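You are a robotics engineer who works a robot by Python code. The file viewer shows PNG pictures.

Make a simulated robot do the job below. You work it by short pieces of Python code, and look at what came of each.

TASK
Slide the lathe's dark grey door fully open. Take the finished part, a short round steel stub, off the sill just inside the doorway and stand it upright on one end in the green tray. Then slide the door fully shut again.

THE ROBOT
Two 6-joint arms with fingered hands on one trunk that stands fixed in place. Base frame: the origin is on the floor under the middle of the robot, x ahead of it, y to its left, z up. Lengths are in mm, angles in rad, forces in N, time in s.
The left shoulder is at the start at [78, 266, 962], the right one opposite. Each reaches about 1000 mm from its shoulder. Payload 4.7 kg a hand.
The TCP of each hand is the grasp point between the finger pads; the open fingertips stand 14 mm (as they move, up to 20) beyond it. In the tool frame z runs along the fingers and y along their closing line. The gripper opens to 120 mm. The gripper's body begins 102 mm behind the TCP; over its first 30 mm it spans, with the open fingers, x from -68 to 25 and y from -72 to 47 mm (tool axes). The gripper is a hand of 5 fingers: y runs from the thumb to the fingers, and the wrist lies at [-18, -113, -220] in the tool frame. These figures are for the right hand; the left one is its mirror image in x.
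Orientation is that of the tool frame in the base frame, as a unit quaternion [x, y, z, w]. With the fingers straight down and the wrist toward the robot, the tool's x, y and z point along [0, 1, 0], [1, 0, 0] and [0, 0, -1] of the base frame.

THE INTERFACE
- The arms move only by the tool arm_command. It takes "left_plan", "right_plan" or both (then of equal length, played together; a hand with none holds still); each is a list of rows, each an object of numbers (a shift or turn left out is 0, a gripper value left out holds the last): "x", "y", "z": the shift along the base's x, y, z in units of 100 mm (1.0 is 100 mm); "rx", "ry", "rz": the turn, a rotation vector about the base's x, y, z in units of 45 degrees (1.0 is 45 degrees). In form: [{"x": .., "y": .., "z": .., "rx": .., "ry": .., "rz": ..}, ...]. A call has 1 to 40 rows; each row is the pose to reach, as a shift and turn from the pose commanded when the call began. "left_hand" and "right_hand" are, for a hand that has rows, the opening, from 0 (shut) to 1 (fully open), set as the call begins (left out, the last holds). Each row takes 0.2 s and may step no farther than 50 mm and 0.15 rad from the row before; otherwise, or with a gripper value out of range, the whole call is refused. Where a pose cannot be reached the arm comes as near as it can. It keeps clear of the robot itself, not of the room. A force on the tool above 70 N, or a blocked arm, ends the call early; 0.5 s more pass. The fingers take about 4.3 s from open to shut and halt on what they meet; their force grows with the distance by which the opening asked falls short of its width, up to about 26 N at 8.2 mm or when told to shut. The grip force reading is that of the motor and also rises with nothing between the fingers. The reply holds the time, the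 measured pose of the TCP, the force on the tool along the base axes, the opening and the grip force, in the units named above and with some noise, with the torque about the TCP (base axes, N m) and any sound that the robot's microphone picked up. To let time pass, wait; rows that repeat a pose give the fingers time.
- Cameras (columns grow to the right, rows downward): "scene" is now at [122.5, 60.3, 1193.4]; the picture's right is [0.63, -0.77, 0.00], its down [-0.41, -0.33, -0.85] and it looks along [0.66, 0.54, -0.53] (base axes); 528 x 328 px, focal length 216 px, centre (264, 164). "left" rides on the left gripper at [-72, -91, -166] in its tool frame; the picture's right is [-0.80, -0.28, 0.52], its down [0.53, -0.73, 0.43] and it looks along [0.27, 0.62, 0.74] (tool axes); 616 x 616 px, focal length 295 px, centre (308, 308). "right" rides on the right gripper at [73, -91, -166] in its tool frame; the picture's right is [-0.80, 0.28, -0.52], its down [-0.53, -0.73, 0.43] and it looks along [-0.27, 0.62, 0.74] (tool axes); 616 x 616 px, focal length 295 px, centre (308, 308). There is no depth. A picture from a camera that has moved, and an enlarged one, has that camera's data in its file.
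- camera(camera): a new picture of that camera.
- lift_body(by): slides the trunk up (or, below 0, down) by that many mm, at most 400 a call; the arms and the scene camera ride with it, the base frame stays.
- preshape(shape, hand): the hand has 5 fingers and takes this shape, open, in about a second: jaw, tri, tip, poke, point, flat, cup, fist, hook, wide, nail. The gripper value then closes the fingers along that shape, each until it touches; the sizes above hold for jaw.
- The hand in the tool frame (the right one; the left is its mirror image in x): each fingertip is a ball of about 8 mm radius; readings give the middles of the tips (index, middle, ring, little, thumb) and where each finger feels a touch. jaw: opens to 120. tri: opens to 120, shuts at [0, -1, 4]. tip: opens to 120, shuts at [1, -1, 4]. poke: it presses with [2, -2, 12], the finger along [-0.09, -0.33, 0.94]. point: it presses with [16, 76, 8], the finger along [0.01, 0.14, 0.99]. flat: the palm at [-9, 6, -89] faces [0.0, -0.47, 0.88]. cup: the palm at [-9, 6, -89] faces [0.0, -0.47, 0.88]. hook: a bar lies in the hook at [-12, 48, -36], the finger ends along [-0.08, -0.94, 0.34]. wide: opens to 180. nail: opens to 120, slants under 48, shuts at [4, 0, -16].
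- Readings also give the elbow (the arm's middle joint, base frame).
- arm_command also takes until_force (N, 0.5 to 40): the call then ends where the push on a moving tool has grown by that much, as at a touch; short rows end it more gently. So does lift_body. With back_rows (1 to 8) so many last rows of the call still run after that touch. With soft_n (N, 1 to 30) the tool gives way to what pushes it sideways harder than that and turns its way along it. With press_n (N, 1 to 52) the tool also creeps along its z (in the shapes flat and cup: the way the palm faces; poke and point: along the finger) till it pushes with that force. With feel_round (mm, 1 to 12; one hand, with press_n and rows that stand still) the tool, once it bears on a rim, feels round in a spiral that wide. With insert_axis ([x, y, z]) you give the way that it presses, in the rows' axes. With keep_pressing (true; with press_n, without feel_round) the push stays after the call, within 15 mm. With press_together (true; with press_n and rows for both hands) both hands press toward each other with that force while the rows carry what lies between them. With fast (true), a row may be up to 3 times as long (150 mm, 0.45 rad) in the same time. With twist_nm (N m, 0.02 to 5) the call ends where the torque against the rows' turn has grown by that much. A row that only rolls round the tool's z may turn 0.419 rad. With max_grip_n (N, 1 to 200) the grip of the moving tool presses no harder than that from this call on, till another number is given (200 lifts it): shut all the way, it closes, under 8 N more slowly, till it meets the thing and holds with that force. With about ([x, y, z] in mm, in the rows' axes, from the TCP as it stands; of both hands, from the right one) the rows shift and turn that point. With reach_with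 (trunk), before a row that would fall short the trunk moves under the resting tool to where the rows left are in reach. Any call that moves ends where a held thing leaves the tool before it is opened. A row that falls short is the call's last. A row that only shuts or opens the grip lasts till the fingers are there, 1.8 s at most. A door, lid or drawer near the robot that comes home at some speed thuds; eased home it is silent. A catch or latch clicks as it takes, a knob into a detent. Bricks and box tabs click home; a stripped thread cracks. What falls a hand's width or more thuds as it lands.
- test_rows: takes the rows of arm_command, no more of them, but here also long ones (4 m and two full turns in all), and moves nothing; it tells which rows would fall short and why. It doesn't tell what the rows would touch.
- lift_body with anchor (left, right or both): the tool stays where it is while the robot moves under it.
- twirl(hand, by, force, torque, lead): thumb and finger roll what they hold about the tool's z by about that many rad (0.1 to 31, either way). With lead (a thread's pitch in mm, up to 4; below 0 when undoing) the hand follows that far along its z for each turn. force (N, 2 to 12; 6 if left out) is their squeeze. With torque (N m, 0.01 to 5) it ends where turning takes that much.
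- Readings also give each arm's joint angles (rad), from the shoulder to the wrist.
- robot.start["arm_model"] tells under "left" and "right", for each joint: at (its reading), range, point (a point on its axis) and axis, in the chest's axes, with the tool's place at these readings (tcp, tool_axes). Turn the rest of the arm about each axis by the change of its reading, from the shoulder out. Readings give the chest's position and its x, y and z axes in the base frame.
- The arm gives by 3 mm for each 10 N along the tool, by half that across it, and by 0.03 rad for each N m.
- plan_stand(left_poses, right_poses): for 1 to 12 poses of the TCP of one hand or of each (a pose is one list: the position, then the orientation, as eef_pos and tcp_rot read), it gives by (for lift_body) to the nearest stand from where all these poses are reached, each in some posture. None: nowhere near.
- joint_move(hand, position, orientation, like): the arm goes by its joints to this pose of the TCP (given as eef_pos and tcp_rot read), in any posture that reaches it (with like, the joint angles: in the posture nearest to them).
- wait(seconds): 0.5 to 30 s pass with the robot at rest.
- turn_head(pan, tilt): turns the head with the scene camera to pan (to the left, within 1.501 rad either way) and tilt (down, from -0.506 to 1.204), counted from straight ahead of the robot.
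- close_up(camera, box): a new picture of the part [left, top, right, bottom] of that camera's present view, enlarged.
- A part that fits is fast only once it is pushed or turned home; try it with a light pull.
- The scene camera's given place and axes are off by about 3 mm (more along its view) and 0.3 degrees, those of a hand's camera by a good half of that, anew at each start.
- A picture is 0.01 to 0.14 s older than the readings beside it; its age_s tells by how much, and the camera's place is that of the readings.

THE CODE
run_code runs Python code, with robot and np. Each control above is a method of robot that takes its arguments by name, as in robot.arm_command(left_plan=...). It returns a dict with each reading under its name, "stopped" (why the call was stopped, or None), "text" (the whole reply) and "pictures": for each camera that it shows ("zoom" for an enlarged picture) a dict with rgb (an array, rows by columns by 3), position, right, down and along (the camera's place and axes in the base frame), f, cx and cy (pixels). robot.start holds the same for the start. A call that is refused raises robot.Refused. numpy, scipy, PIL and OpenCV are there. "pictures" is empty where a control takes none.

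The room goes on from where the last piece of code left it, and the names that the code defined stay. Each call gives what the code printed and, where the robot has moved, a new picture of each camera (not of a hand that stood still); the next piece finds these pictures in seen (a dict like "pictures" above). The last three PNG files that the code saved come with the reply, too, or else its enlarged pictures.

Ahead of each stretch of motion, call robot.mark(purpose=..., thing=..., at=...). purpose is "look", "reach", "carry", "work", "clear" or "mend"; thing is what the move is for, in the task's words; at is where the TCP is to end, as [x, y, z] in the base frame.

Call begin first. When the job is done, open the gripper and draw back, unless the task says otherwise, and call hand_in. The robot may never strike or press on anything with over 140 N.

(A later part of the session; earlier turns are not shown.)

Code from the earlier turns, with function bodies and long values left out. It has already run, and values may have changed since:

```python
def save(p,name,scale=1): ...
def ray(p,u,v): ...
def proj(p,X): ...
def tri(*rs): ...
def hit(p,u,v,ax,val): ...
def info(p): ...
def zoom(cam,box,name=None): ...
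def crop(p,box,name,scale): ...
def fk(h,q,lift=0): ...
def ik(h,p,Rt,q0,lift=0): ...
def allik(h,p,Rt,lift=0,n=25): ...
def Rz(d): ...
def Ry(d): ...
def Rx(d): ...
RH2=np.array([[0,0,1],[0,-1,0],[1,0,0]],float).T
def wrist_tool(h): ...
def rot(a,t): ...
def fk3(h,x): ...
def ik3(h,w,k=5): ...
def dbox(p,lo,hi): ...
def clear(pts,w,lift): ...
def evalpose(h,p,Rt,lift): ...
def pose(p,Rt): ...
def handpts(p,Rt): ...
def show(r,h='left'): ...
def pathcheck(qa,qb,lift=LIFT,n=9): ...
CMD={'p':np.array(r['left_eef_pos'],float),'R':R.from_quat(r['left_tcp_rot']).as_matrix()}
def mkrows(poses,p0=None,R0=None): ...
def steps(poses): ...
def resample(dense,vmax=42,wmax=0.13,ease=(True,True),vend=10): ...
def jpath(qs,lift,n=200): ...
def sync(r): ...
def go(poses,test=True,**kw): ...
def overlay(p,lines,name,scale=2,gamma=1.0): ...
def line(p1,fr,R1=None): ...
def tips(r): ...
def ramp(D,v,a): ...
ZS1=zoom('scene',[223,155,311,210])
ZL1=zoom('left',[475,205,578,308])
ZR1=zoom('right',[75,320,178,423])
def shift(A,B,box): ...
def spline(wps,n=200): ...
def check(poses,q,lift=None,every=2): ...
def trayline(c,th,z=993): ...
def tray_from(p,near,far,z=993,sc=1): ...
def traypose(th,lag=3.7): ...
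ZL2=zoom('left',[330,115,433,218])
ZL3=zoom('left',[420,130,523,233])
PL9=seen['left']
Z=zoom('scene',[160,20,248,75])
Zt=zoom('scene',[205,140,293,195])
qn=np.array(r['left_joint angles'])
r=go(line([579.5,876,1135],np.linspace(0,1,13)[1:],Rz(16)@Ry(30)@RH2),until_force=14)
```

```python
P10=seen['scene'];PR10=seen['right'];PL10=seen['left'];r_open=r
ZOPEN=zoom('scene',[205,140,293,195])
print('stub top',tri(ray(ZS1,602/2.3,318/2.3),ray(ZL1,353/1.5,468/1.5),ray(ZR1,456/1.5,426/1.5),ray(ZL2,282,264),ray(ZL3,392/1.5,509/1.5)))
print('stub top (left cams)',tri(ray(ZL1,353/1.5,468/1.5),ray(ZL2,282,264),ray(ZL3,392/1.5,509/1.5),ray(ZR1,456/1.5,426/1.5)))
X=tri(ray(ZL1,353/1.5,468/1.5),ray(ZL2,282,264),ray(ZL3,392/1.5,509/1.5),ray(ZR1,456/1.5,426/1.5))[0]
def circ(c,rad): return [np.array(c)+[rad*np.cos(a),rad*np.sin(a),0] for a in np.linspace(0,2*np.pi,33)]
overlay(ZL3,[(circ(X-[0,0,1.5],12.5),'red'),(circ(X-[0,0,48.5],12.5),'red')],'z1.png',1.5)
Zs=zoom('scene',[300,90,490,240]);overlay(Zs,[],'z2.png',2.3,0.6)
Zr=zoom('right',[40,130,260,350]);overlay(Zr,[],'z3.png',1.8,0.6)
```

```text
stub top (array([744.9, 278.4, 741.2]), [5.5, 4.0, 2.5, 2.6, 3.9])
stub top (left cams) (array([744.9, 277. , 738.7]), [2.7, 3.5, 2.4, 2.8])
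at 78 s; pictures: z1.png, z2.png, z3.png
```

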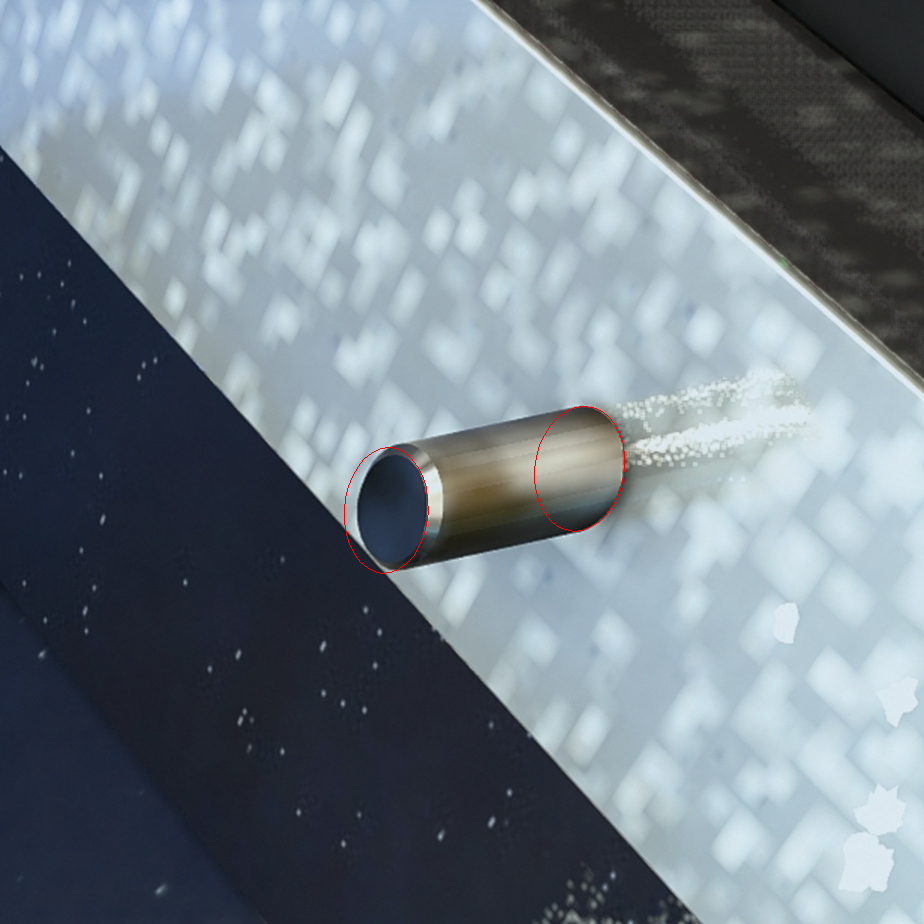

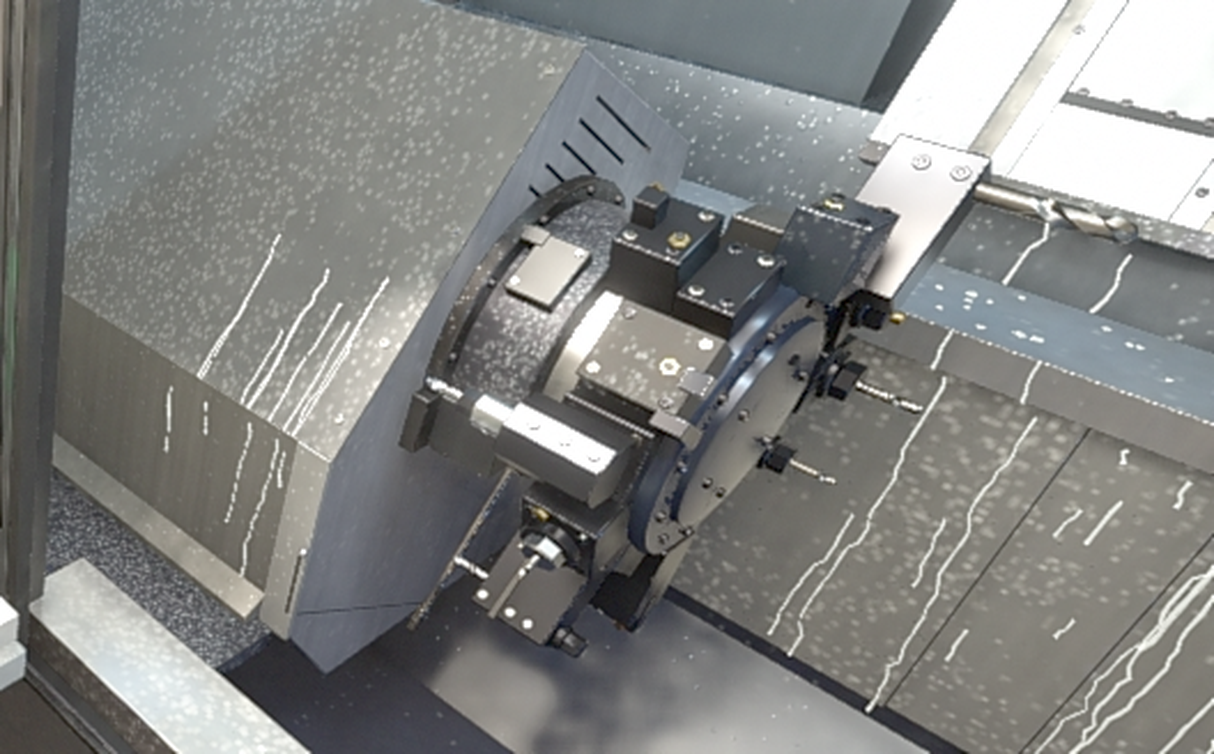

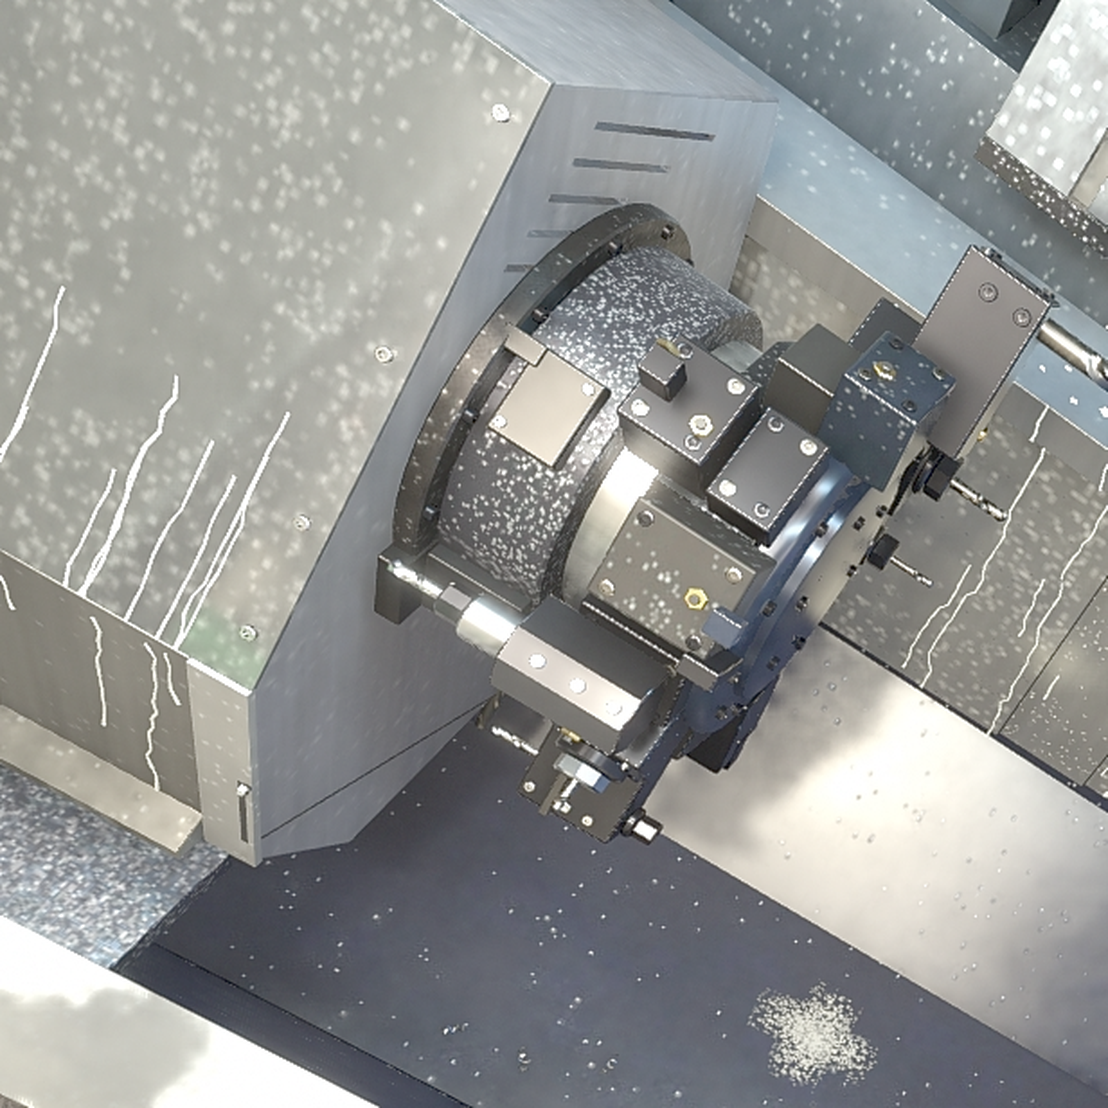

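```python
for nm,a,b in (('holder',(596,458),(616,708)),('drill tip',(430,383),(395,567)),('radial tool',(493,617),(546,812)),('housing',(329,460),(250,692)),('housing low',(290,640),(258,865))):
    print(nm,tri(ray(Zs,a[0]/2.3,a[1]/2.3),ray(Zr,b[0]/1.8,b[1]/1.8)))
TRAY=[np.array([360,788.,0]),49.6]
def clear(pts,w,lift):
    L=np.array([0,0,lift]);p1,p3,p4=[p+L for p in pts]
    S=np.r_[np.linspace(p1,p3,8),np.linspace(p3,p4,3),np.linspace(p4,w,6)]
    St=(S-TRAY[0])@Rz(TRAY[1])
    return min(dbox(S,[-400,545,0],[530,1600,954]).min(),dbox(St,[-248,-100,950],[248,100,995]).min()),(650-S[:,0]).min(),dbox(S[4:],[-150,-110,700+lift],[170,110,1330+lift]).min()
qn=np.array(r['left_joint angles'])
RS=Rz(75)@Ry(90)@RH2
STUB=np.array([745,277,738.])
GS=np.array([745,277,725.])-3*RS[:,0]
p0=np.array([579.5,831,1136.]);Rr=CMD['R'].copy()
rel=line(p0,[.5,1,1,1])
path=resample(spline([None,(p0,Rr),([535,822,1142],Rz(9)@Ry(33)@RH2),([515,680,1125],Rz(8)@Ry(58)@RH2),([560,470,1080],Rz(20)@Ry(80)@RH2),([680,320,920],Rz(55)@Ry(88)@RH2),(GS+[-2,1,62],RS)]),vmax=46,wmax=0.135)
q=check(rel+path+[(GS,RS)],qn,every=2)
print(steps(rel+path),len(rel+path),robot.test_rows(left_plan=mkrows(rel+path+[(GS+[6,0,-6],RS)]))['text'])
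```

```text
holder (array([1015.9,  356.4, 1025.2]), [1.7, 1.7])
drill tip (array([1035.4,  529.7,  999.2]), [2.9, 2.9])
radial tool (array([1054.6,  398.3,  759.9]), [2.3, 2.3])
housing (array([935.4, 558.3, 926.1]), [3.6, 3.6])
housing low (array([935. , 552.9, 661.6]), [0.9, 0.9])
0 [ 579.5  831.4 1136.3] 0 [0.3, 1.25, 0.62, 2.33, -1.38, -2.8] hx 636.0 hz 1105.0 elb [ 180.  667. 1299.] wr [ 385.  920. 1263.] [268. 265. 386.]
2 [ 579.5  831.  1136. ] 0 [0.29, 1.25, 0.62, 2.33, -1.37, -2.8] hx 636.0 hz 1105.0 elb [ 180.  667. 1298.] wr [ 385.  920. 1262.] [267. 265. 386.]
4 [ 564.5  829.7 1138.3] 0 [0.2, 1.28, 0.72, 2.4, -1.32, -2.77] hx 622.0 hz 1107.0 elb [ 154.  674. 1302.] wr [ 370.  917. 1266.] [271. 280. 390.]
6 [ 523.2  786.6 1139. ] 0 [-0.08, 1.42, 1.09, 2.5, -1.13, -2.56] hx 590.0 hz 1109.0 elb [  86.  690. 1345.] wr [ 352.  875. 1296.] [301. 298. 399.]
8 [ 515.3  698.8 1127.7] 0 [-0.11, 1.46, 1.38, 2.29, -1.07, -2.13] hx 590.0 hz 1101.0 elb [  82.  693. 1362.] wr [ 390.  795. 1319.] [324. 260. 400.]
10 [ 521.8  609.2 1114.1] 0 [0.02, 1.36, 1.59, 1.99, -1.15, -1.65] hx 603.0 hz 1091.0 elb [ 107.  685. 1324.] wr [ 434.  710. 1323.] [324. 216. 396.]
12 [ 542.3  522.2 1096.7] 0 [0.19, 1.15, 1.71, 1.68, -1.33, -1.19] hx 632.0 hz 1077.0 elb [ 160.  654. 1250.] wr [ 480.  623. 1315.] [255. 170. 379.]
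14 [ 572.8  442.8 1065.6] 0 [0.29, 0.91, 1.78, 1.39, -1.44, -0.88] hx 671.0 hz 1048.0 elb [ 209.  598. 1174.] wr [ 512.  541. 1286.] [179. 138. 346.]
16 [ 616.   382.8 1012.8] 0 [0.34, 0.66, 1.74, 1.07, -1.46, -0.69] hx 722.0 hz 996.0 elb [ 243.  520. 1110.] wr [ 543.  473. 1233.] [119. 107. 302.]
18 [661.7 336.4 949.3] 0 [0.38, 0.46, 1.6, 0.78, -1.38, -0.56] hx 772.0 hz 934.0 elb [ 267.  442. 1071.] wr [ 578.  415. 1170.] [120.  72. 258.]
20 [703.1 300.6 876.6] 0 [0.43, 0.3, 1.38, 0.56, -1.2, -0.44] hx 811.0 hz 863.0 elb [ 286.  379. 1055.] wr [ 610.  366. 1098.] [167.  40. 223.]
22 [731.  281.1 814.6] 0 [0.47, 0.22, 1.15, 0.42, -0.99, -0.34] hx 834.0 hz 801.0 elb [ 302.  341. 1055.] wr [ 629.  334. 1035.] [204.  21. 203.]
24 [742.2 275.1 787. ] 0 [0.5, 0.19, 1.02, 0.38, -0.88, -0.29] hx 843.0 hz 774.0 elb [ 314.  328. 1060.] wr [ 637.  322. 1007.] [220.  13. 197.]
25 [744.2 274.1 725. ] 0 [0.57, 0.18, 0.7, 0.46, -0.65, -0.41] hx 845.0 hz 712.0 elb [ 338.  316. 1075.] wr [639. 321. 945.] [226.  11. 194.]
(np.float64(45.53266970107264), 0.1336447277989064) 25 every row is in reach
left fingertips at the last pose, as now bent (base frame): [[769.0, 264.0, 712.0], [776.0, 283.0, 712.0], [779.0, 303.0, 716.0], [785.0, 318.0, 732.0], [734.0, 280.0, 714.0]]
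at 78 s; pictures: scene
```

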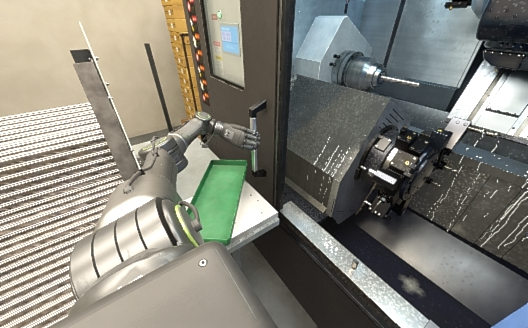

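```python
robot.mark(purpose='reach',thing="finished part, the steel stub on the sill",at=GS.tolist())
r=go(rel+path,left_hand=0.52);show(r);print(tips(r))
PL11=robot.camera(camera='left')['pictures']['left']
u,v=proj(PL11,STUB-[0,0,20]);print(u,v)
ZL4=zoom('left',[int(u-75),int(v-75),int(u+75),int(v+75)])
overlay(ZL4,[(circ(STUB-[0,0,1.5],12.5),'red'),(circ(STUB-[0,0,46],12.5),'red')],'z1.png',1.6)
```

```text
stopped None t 86.7
  eef_pos [743.6, 277.4, 785.3]
  tcp_rot [0.791, 0.611, -0.004, -0.006]
  contact_force [0.1, -0.1, 0.0]
  ft_torque [0.03, 0.0, -0.01]
  grip_width 62.7
  gripper_force 0.1
  joint angles [0.501, 0.192, 0.0, 1.033, 0.363, -0.902, -0.272]
  elbow [312.8, 327.3, 1057.9]
 * left joints allow a turn about the tool's z of [0.873, -1.571]
  chest [4.9, 2.9, 1410.0]
[[780.4 261.2 780.9]
 [785.6 279.8 780.6]
 [790.2 299.2 784.8]
 [797.4 315.1 799.1]
 [703.9 287.6 782.8]]
352.48492029893345 389.9891157821562
at 87 s; pictures: scene, left, z1.png
```

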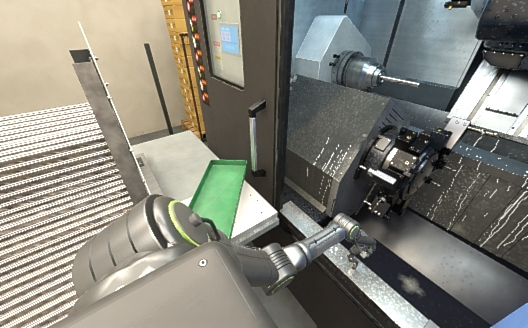

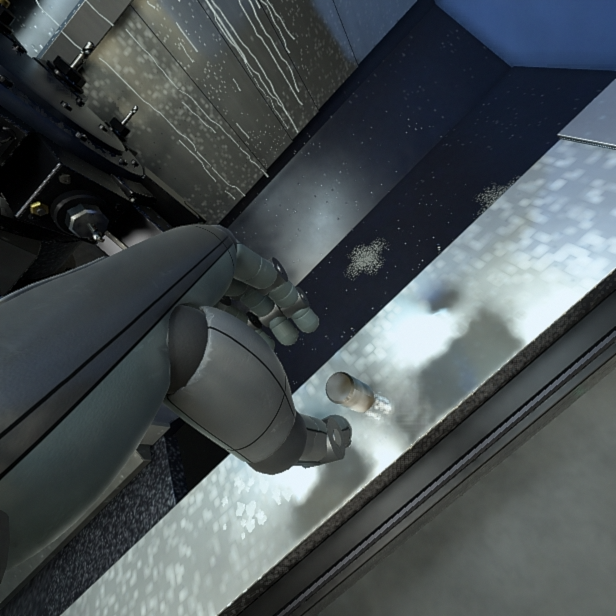

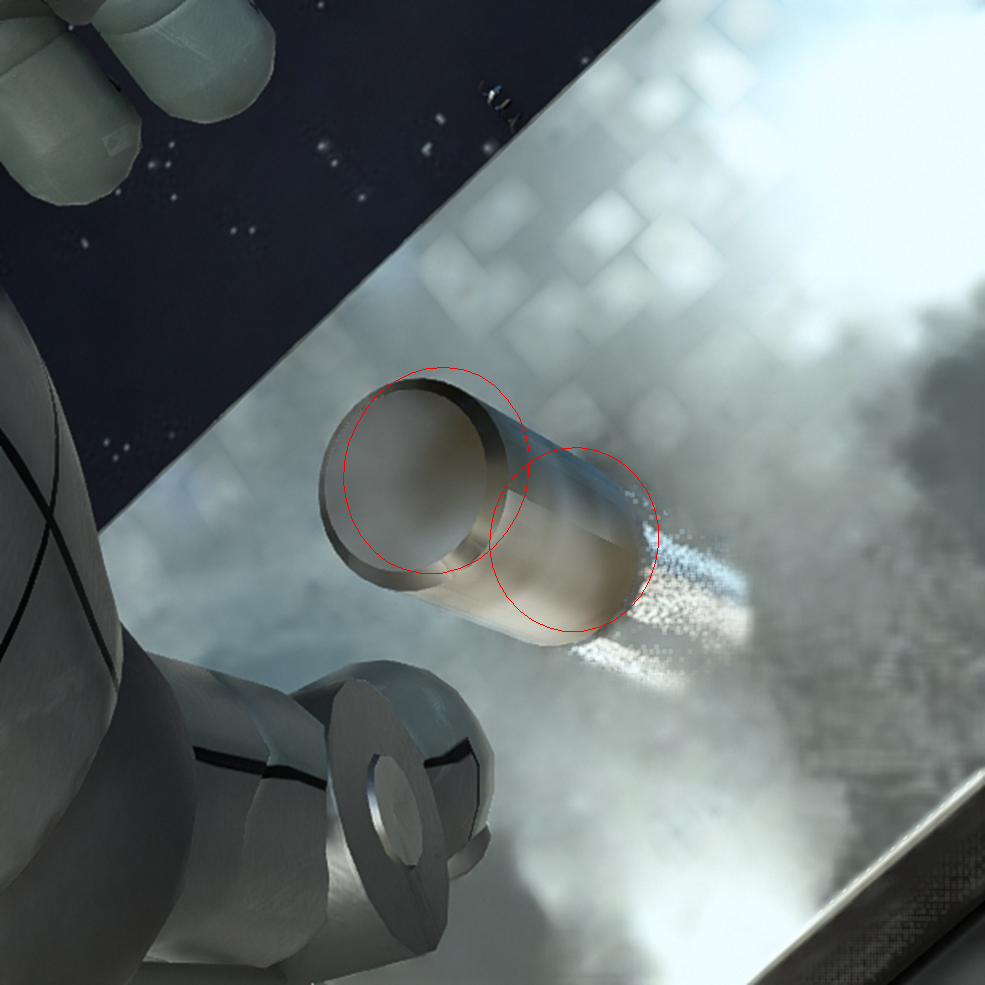

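```python
a=ray(ZL4,406/1.6,481/1.6)
X,e=tri(a,a,a,a,ray(ZL1,353/1.5,468/1.5),ray(ZL2,282,264),ray(ZL3,392/1.5,509/1.5),ray(ZR1,456/1.5,426/1.5),ray(ZS1,602/2.3,318/2.3));print(X,e)
for z in (736,740,744): print(hit(ZL4,406/1.6,481/1.6,2,z))
STUB=hit(ZL4,406/1.6,481/1.6,2,740)
GS=np.array([STUB[0],STUB[1],727.])-2.5*RS[:,0]
r=go(line(GS,ramp(60,18,6)));show(r);print(tips(r))
PL12=robot.camera(camera='left')['pictures']['left']
u,v=proj(PL12,STUB-[0,0,20])
ZL5=zoom('left',[int(u-75),int(v-75),int(u+75),int(v+75)])
overlay(ZL5,[(circ(STUB-[0,0,1.5],12.5),'red'),(circ(STUB-[0,0,47],12.5),'red')],'z1.png',1.6)
```

```text
[744.1 279.1 741.9] [0.6, 0.6, 0.6, 0.6, 3.6, 2.5, 3.7, 3.5, 5.6]
[746.5 280.9 736. ]
[744.6 280.  740. ]
[742.6 279.  744. ]
stopped None t 88.4
  eef_pos [743.3, 279.9, 725.7]
  tcp_rot [0.792, 0.611, -0.004, -0.006]
  contact_force [-0.6, -0.2, 0.4]
  ft_torque [0.0, -0.01, 0.0]
  grip_width 62.7
  gripper_force 0.1
  joint angles [0.559, 0.18, 0.0, 0.738, 0.436, -0.679, -0.386]
  elbow [333.2, 318.9, 1071.5]
 * left joints allow a turn about the tool's z of [0.349, -1.222]
  chest [5.0, 2.9, 1410.0]
[[780.1 263.6 721.3]
 [785.3 282.2 721. ]
 [789.9 301.7 725.2]
 [797.1 317.6 739.5]
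 [703.7 290.1 723.2]]
at 88 s; pictures: scene, left, z1.png
```

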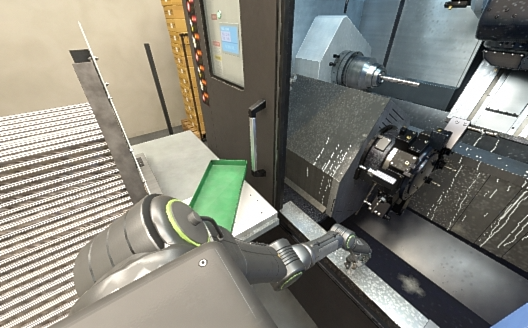

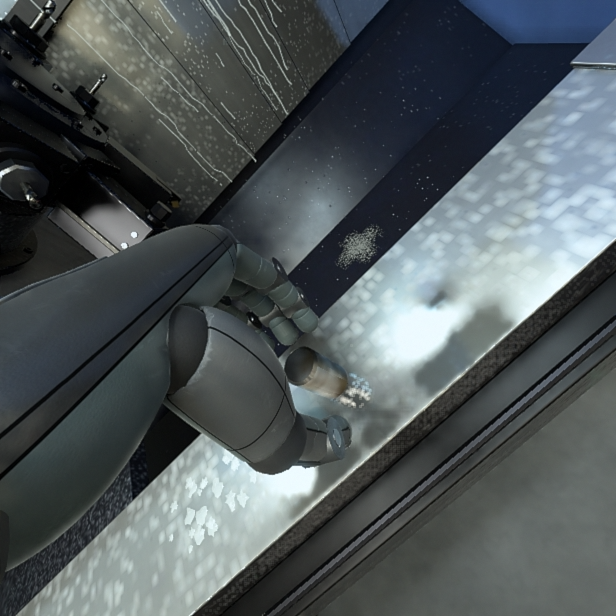

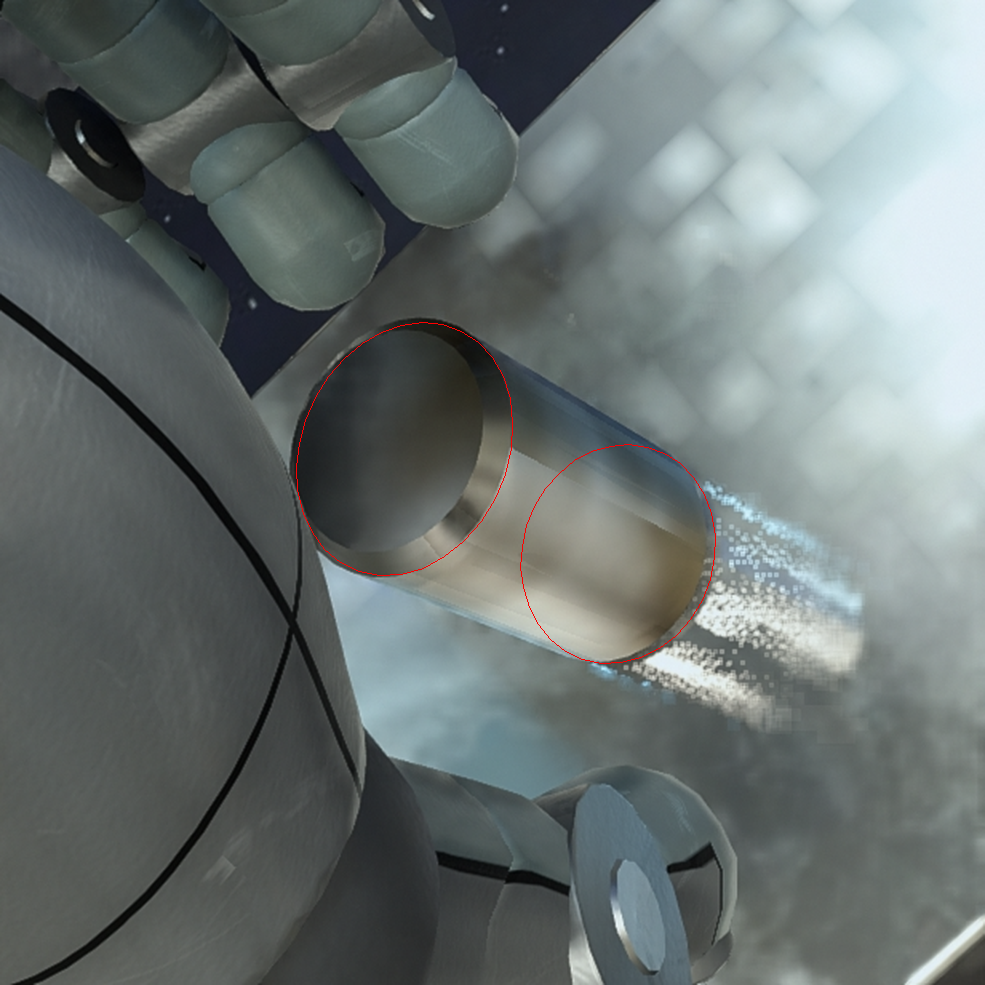

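```python
GS2=GS-2*RS[:,0]
r=go(line(GS2,[.5,1]+[1]*7),left_hand=0.0,max_grip_n=16);show(r);print(tips(r));print(r['left_fingertips'])
BOX=[int(u-75),int(v-75),int(u+75),int(v+75)]
ZL6=zoom('left',BOX)
overlay(ZL6,[(circ(STUB-[0,0,1.5],12.5),'red'),(circ(STUB-[0,0,46],12.5),'red')],'z1.png',1.6,0.7)
```

```text
stopped None t 90.9
  eef_pos [742.8, 277.4, 723.9]
  tcp_rot [0.791, 0.611, -0.004, -0.006]
  contact_force [0.0, -0.1, 0.3]
  ft_torque [-0.01, -0.01, 0.0]
  grip_width 19.7
  gripper_force 5.5
  joint angles [0.557, 0.178, 0.0, 0.742, 0.431, -0.679, -0.38]
  elbow [332.4, 316.1, 1068.0]
 * left_mean force [0.14, 0.07, 0.23]
 * left_touch [[-5.2, 7.5, 5.4], None, None, None, [0.1, -15.7, 2.7]]
 * right_mean force [0.17, -0.05, 0.01]
 * left joints allow a turn about the tool's z of [0.349, -1.222]
  chest [5.1, 2.9, 1410.0]
[[756.1 266.8 718.1]
 [760.5 286.  720.1]
 [756.8 307.4 722.8]
 [762.4 323.9 739.5]
 [719.1 283.4 720.2]]
[[-6.9, 15.6, 5.6], [12.8, 15.0, 3.6], [32.6, 6.0, 1.0], [50.0, 7.0, -15.7], [-0.2, -24.4, 4.1]]
at 91 s; pictures: scene, left, z1.png
```

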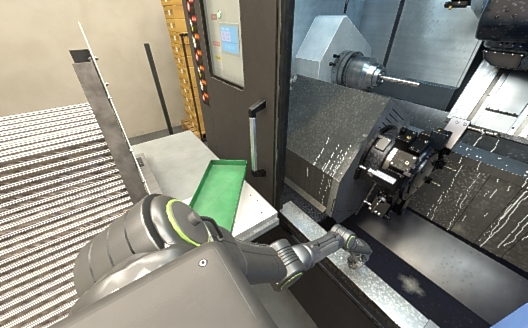

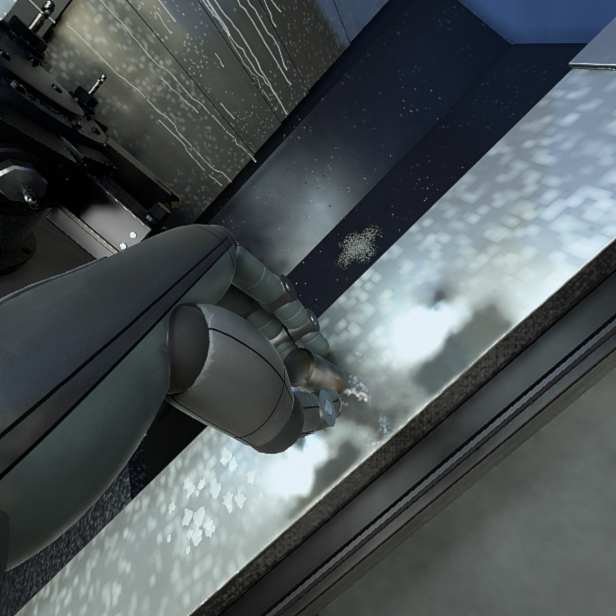

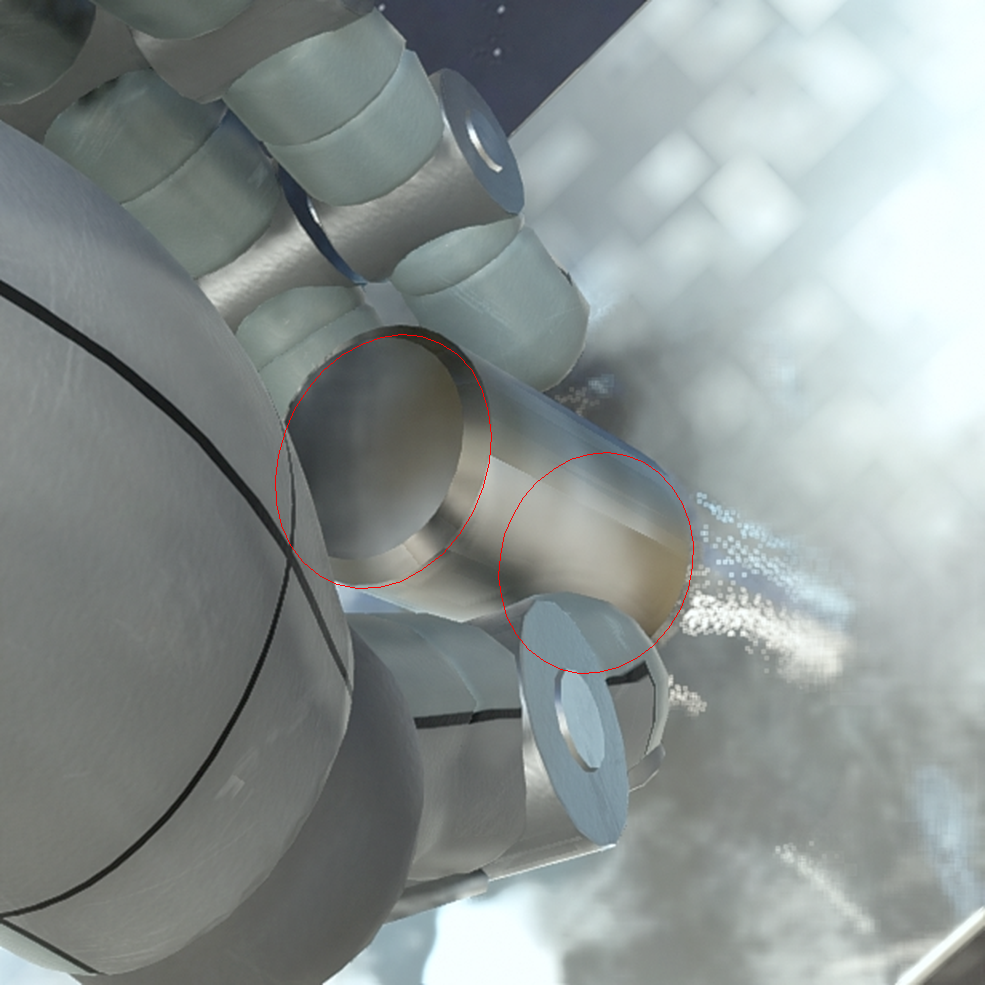

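```python
rr=robot.camera(camera='left');print(rr['text'][:900])
ZL6=zoom('left',BOX)
def ball(p,c,rad=8): return [c+rad*(np.cos(a)*p['right']+np.sin(a)*p['down']) for a in np.linspace(0,2*np.pi,25)]
rt=rr if 'left_fingertips' in rr else r
overlay(ZL6,[(ball(ZL6,t),'yellow') for t in tips(rt)],'z1.png',1.6,0.7)
uu,vv=proj(seen['scene'],STUB)
Z=zoom('scene',[int(uu-44),int(vv-28),int(uu+44),int(vv+27)]);save(Z,'z2.png',2.3)
```

```text
taken
at 91 s; pictures: z1.png, z2.png
```

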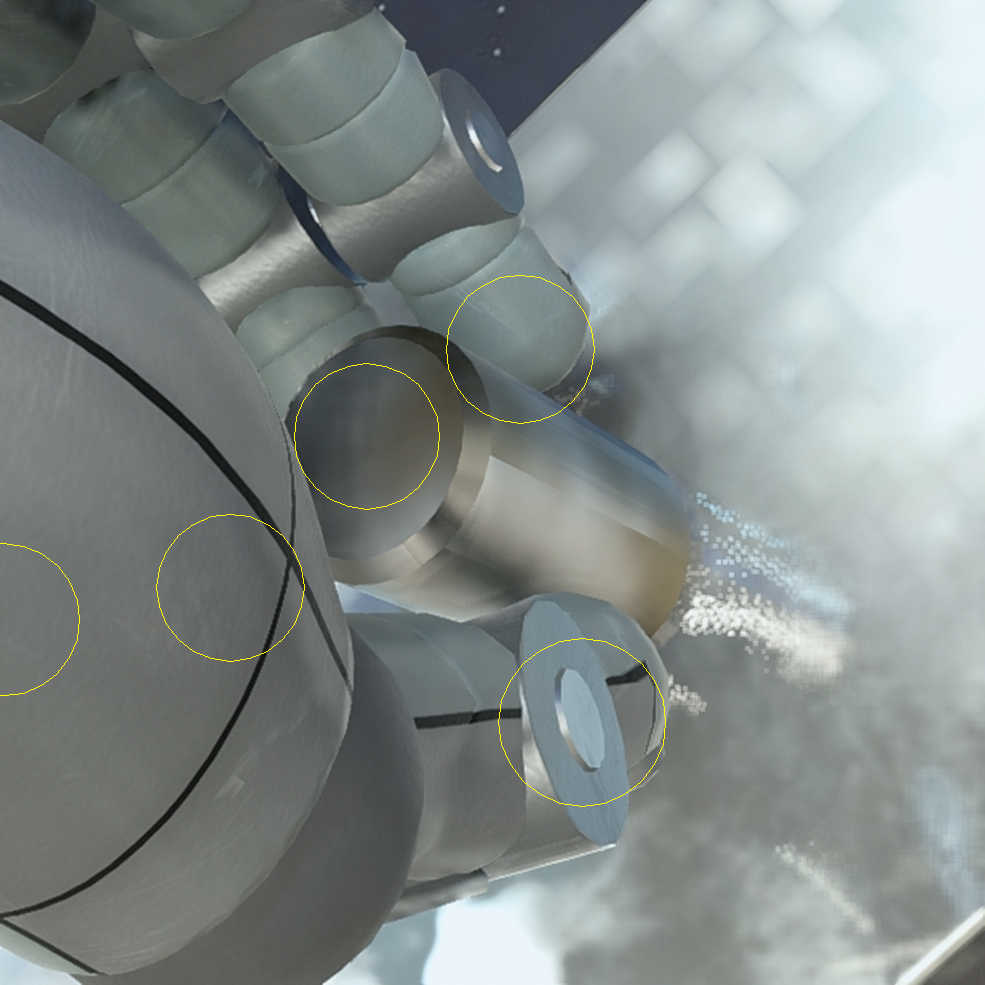

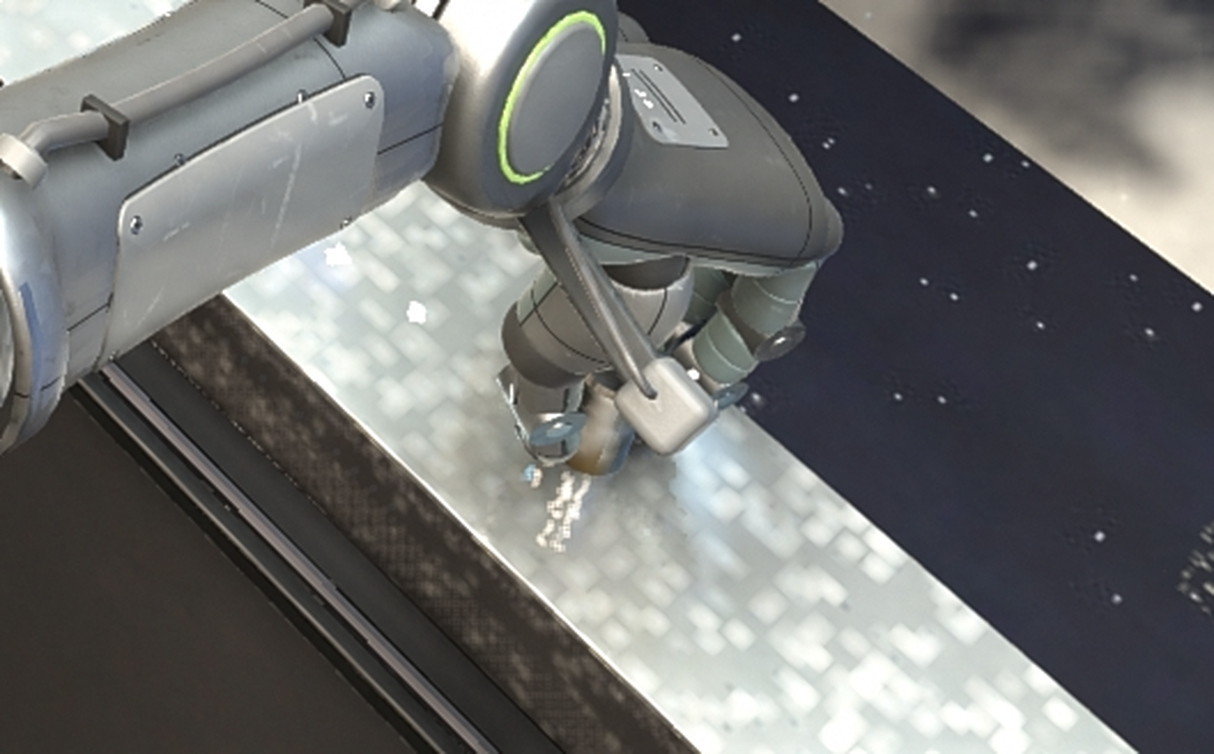

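```python
r=go([(GS2,RS)]*2,left_hand=0.0,max_grip_n=20);show(r);print(r['left_fingertips'])
ZL6=zoom('left',BOX)
overlay(ZL6,[(circ(STUB-[0,0,1.5],12.5),'red'),(circ(STUB-[0,0,46],12.5),'red')],'z1.png',1.6,0.7)
```

```text
stopped None t 91.7
  eef_pos [742.6, 277.3, 723.9]
  tcp_rot [0.792, 0.611, -0.004, -0.006]
  contact_force [-0.5, -0.6, 0.4]
  ft_torque [0.0, 0.0, -0.02]
  grip_width 17.5
  gripper_force 14.5
  joint angles [0.557, 0.176, 0.0, 0.742, 0.431, -0.679, -0.382]
  elbow [332.4, 316.1, 1068.0]
 * left_mean force [-0.51, -0.15, 0.04]
 * left_touch [[-4.3, 10.6, 3.6], [9.9, 10.3, 4.6], None, None, [-0.2, -12.1, 3.0]]
 * right_mean force [-0.22, 0.13, -0.23]
 * left joints allow a turn about the tool's z of [0.349, -1.222]
  chest [5.0, 2.8, 1410.0]
[[-7.8, 15.5, 4.0], [13.8, 15.4, 3.9], [32.3, 10.7, 0.9], [50.1, 12.5, -15.6], [0.1, -17.8, 2.9]]
at 92 s; pictures: scene, z1.png
```

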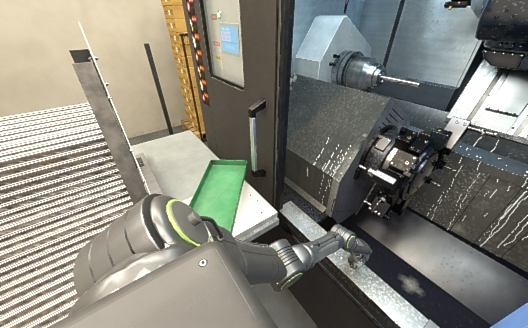

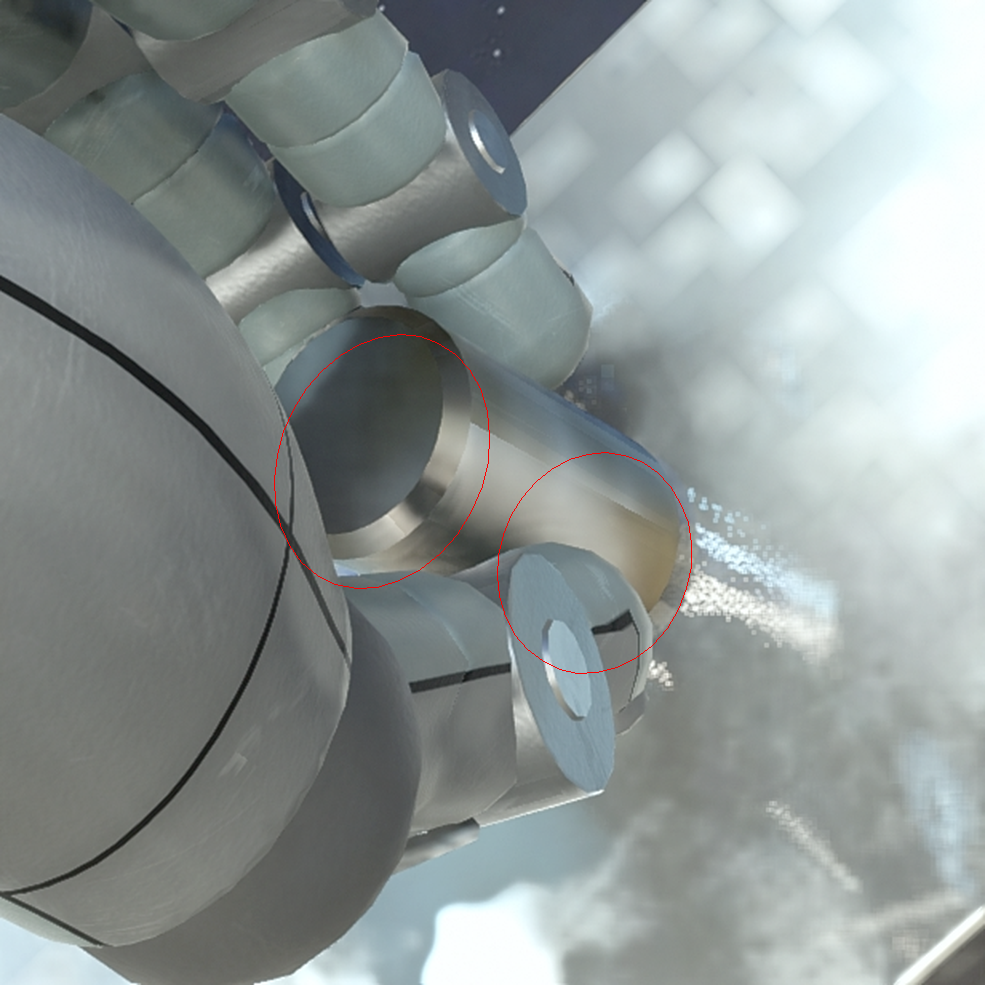

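```python
qn=np.array(r['left_joint angles'])
RP=Rz(35)@Ry(90)@RH2;GP=np.array([362,776,1003.])
path=resample(spline([(GS2+[-3,0,45],RS),([675,325,930],Rz(58)@Ry(90)@RH2),([555,480,1075],Rz(40)@Ry(90)@RH2),([420,700,1085],RP),(GP+[2,-3,40],RP),(GP,RP)]),vmax=38,wmax=0.12)
path=[(GS2+[0,0,4],RS)]+path
q=check(path+[(GP-[0,0,20],RP)],qn,every=2)
t=robot.test_rows(left_plan=mkrows(path+[(GP-[0,0,25],RP)]))['text'];print(t)
```

```text
0 [743.4 275.6 731. ] 0 [0.56, 0.18, 0.74, 0.45, -0.67, -0.4] hx 844.0 hz 718.0 elb [ 334.  318. 1072.] wr [638. 322. 951.] [224.  12. 194.]
2 [741.1 275.6 764.8] 0 [0.51, 0.19, 0.93, 0.4, -0.81, -0.32] hx 842.0 hz 752.0 elb [ 318.  325. 1062.] wr [636. 322. 985.] [224.  14. 195.]
4 [723.5 285.2 837.3] 0 [0.45, 0.24, 1.24, 0.43, -1.06, -0.31] hx 827.0 hz 824.0 elb [ 295.  350. 1053.] wr [ 622.  339. 1058.] [194.  28. 207.]
6 [691.7 310.4 901.2] 0 [0.41, 0.34, 1.46, 0.6, -1.26, -0.4] hx 800.0 hz 888.0 elb [ 279.  396. 1057.] wr [ 600.  379. 1122.] [151.  50. 232.]
8 [657.4 342.8 960.5] 0 [0.38, 0.48, 1.62, 0.8, -1.4, -0.44] hx 767.0 hz 947.0 elb [ 266.  453. 1076.] wr [ 575.  423. 1181.] [115.  75. 264.]
10 [ 623.8  383.9 1014.4] 0 [0.36, 0.66, 1.72, 1.02, -1.46, -0.45] hx 733.0 hz 1001.0 elb [ 251.  517. 1111.] wr [ 551.  473. 1235.] [120.  99. 300.]
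12 [ 587.3  434.  1057.7] 0 [0.32, 0.86, 1.77, 1.26, -1.43, -0.51] hx 696.0 hz 1045.0 elb [ 221.  583. 1161.] wr [ 523.  529. 1278.] [166. 127. 337.]
14 [ 545.7  493.7 1076.3] 0 [0.21, 1.06, 1.75, 1.5, -1.34, -0.64] hx 653.0 hz 1063.0 elb [ 172.  636. 1218.] wr [ 487.  593. 1297.] [223. 163. 368.]
16 [ 506.3  558.3 1080.9] 0 [0.08, 1.24, 1.68, 1.72, -1.23, -0.85] hx 612.0 hz 1068.0 elb [ 125.  670. 1275.] wr [ 452.  659. 1301.] [280. 198. 387.]
18 [ 468.2  623.7 1083.7] 0 [-0.05, 1.37, 1.56, 1.94, -1.18, -1.1] hx 574.0 hz 1071.0 elb [  92.  687. 1326.] wr [ 416.  726. 1304.] [309. 234. 397.]
20 [ 428.2  688.1 1085. ] 0 [-0.17, 1.47, 1.41, 2.14, -1.19, -1.35] hx 533.0 hz 1072.0 elb [  71.  693. 1364.] wr [ 378.  791. 1305.] [310. 272. 401.]
22 [ 384.3  747.2 1070.4] 0 [-0.24, 1.48, 1.24, 2.24, -1.26, -1.57] hx 489.0 hz 1057.0 elb [  57.  693. 1370.] wr [ 334.  850. 1291.] [296. 316. 401.]
24 [ 362.7  774.9 1028.2] 0 [-0.2, 1.39, 1.1, 2.17, -1.33, -1.67] hx 468.0 hz 1015.0 elb [  59.  688. 1332.] wr [ 312.  878. 1249.] [254. 338. 398.]
26 [ 362.  776. 1003.] 0 [-0.16, 1.33, 1.05, 2.11, -1.34, -1.69] hx 467.0 hz 990.0 elb [  63.  683. 1309.] wr [ 312.  879. 1223.] [228. 338. 395.]
27 [362. 776. 983.] 0 [-0.14, 1.29, 1.02, 2.06, -1.35, -1.71] hx 467.0 hz 970.0 elb [  68.  678. 1291.] wr [ 312.  879. 1203.] [208. 338. 392.]
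every row is in reach
left fingertips at the last pose, as now bent (base frame): [[365.0, 760.0, 972.0], [382.0, 774.0, 972.0], [395.0, 788.0, 975.0], [410.0, 796.0, 991.0], [351.0, 792.0, 973.0]]
at 92 s; pictures: scene
```

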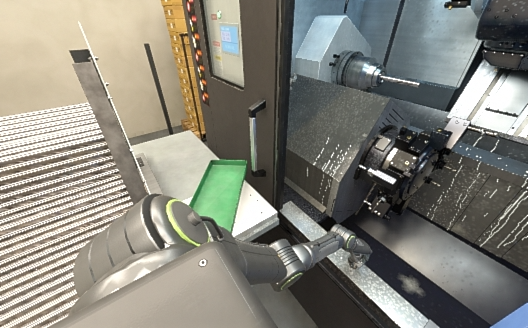

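```python
robot.mark(purpose='carry',thing="finished part, the steel stub, to the green tray",at=[362,776,987])
r=go(path);show(r);print(r['left_fingertips'])
ZL7=zoom('left',BOX);overlay(ZL7,[],'z1.png',1.6,0.7)
Pn=robot.camera(camera='scene')['pictures']['scene']
uu,vv=proj(Pn,GP)
SB=[int(uu-44),int(vv-28),int(uu+44),int(vv+27)]
ZS2=zoom('scene',SB);save(ZS2,'z2.png',2.3)
```

```text
stopped None t 98.3
  eef_pos [363.0, 778.4, 999.9]
  tcp_rot [0.952, 0.306, -0.003, -0.005]
  contact_force [-0.6, -0.3, -1.9]
  ft_torque [0.03, 0.03, 0.0]
  grip_width 15.0
  gripper_force 20.1
  joint angles [-0.188, 1.347, 0.0, 1.089, 2.115, -1.312, -1.665]
  elbow [57.6, 685.8, 1314.5]
 * left_touch [[-4.7, 10.4, 3.6], [10.5, 9.7, 4.1], None, None, [1.5, -11.5, 2.9]]
 * left joints allow a turn about the tool's z of [0.873, -0.873]
  chest [4.2, 5.6, 1410.3]
[[-6.7, 14.7, 4.9], [13.8, 15.4, 3.9], [32.6, 10.4, 0.9], [49.4, 11.8, -15.2], [0.1, -17.8, 2.9]]
at 98 s; pictures: scene, left, z1.png, z2.png
```

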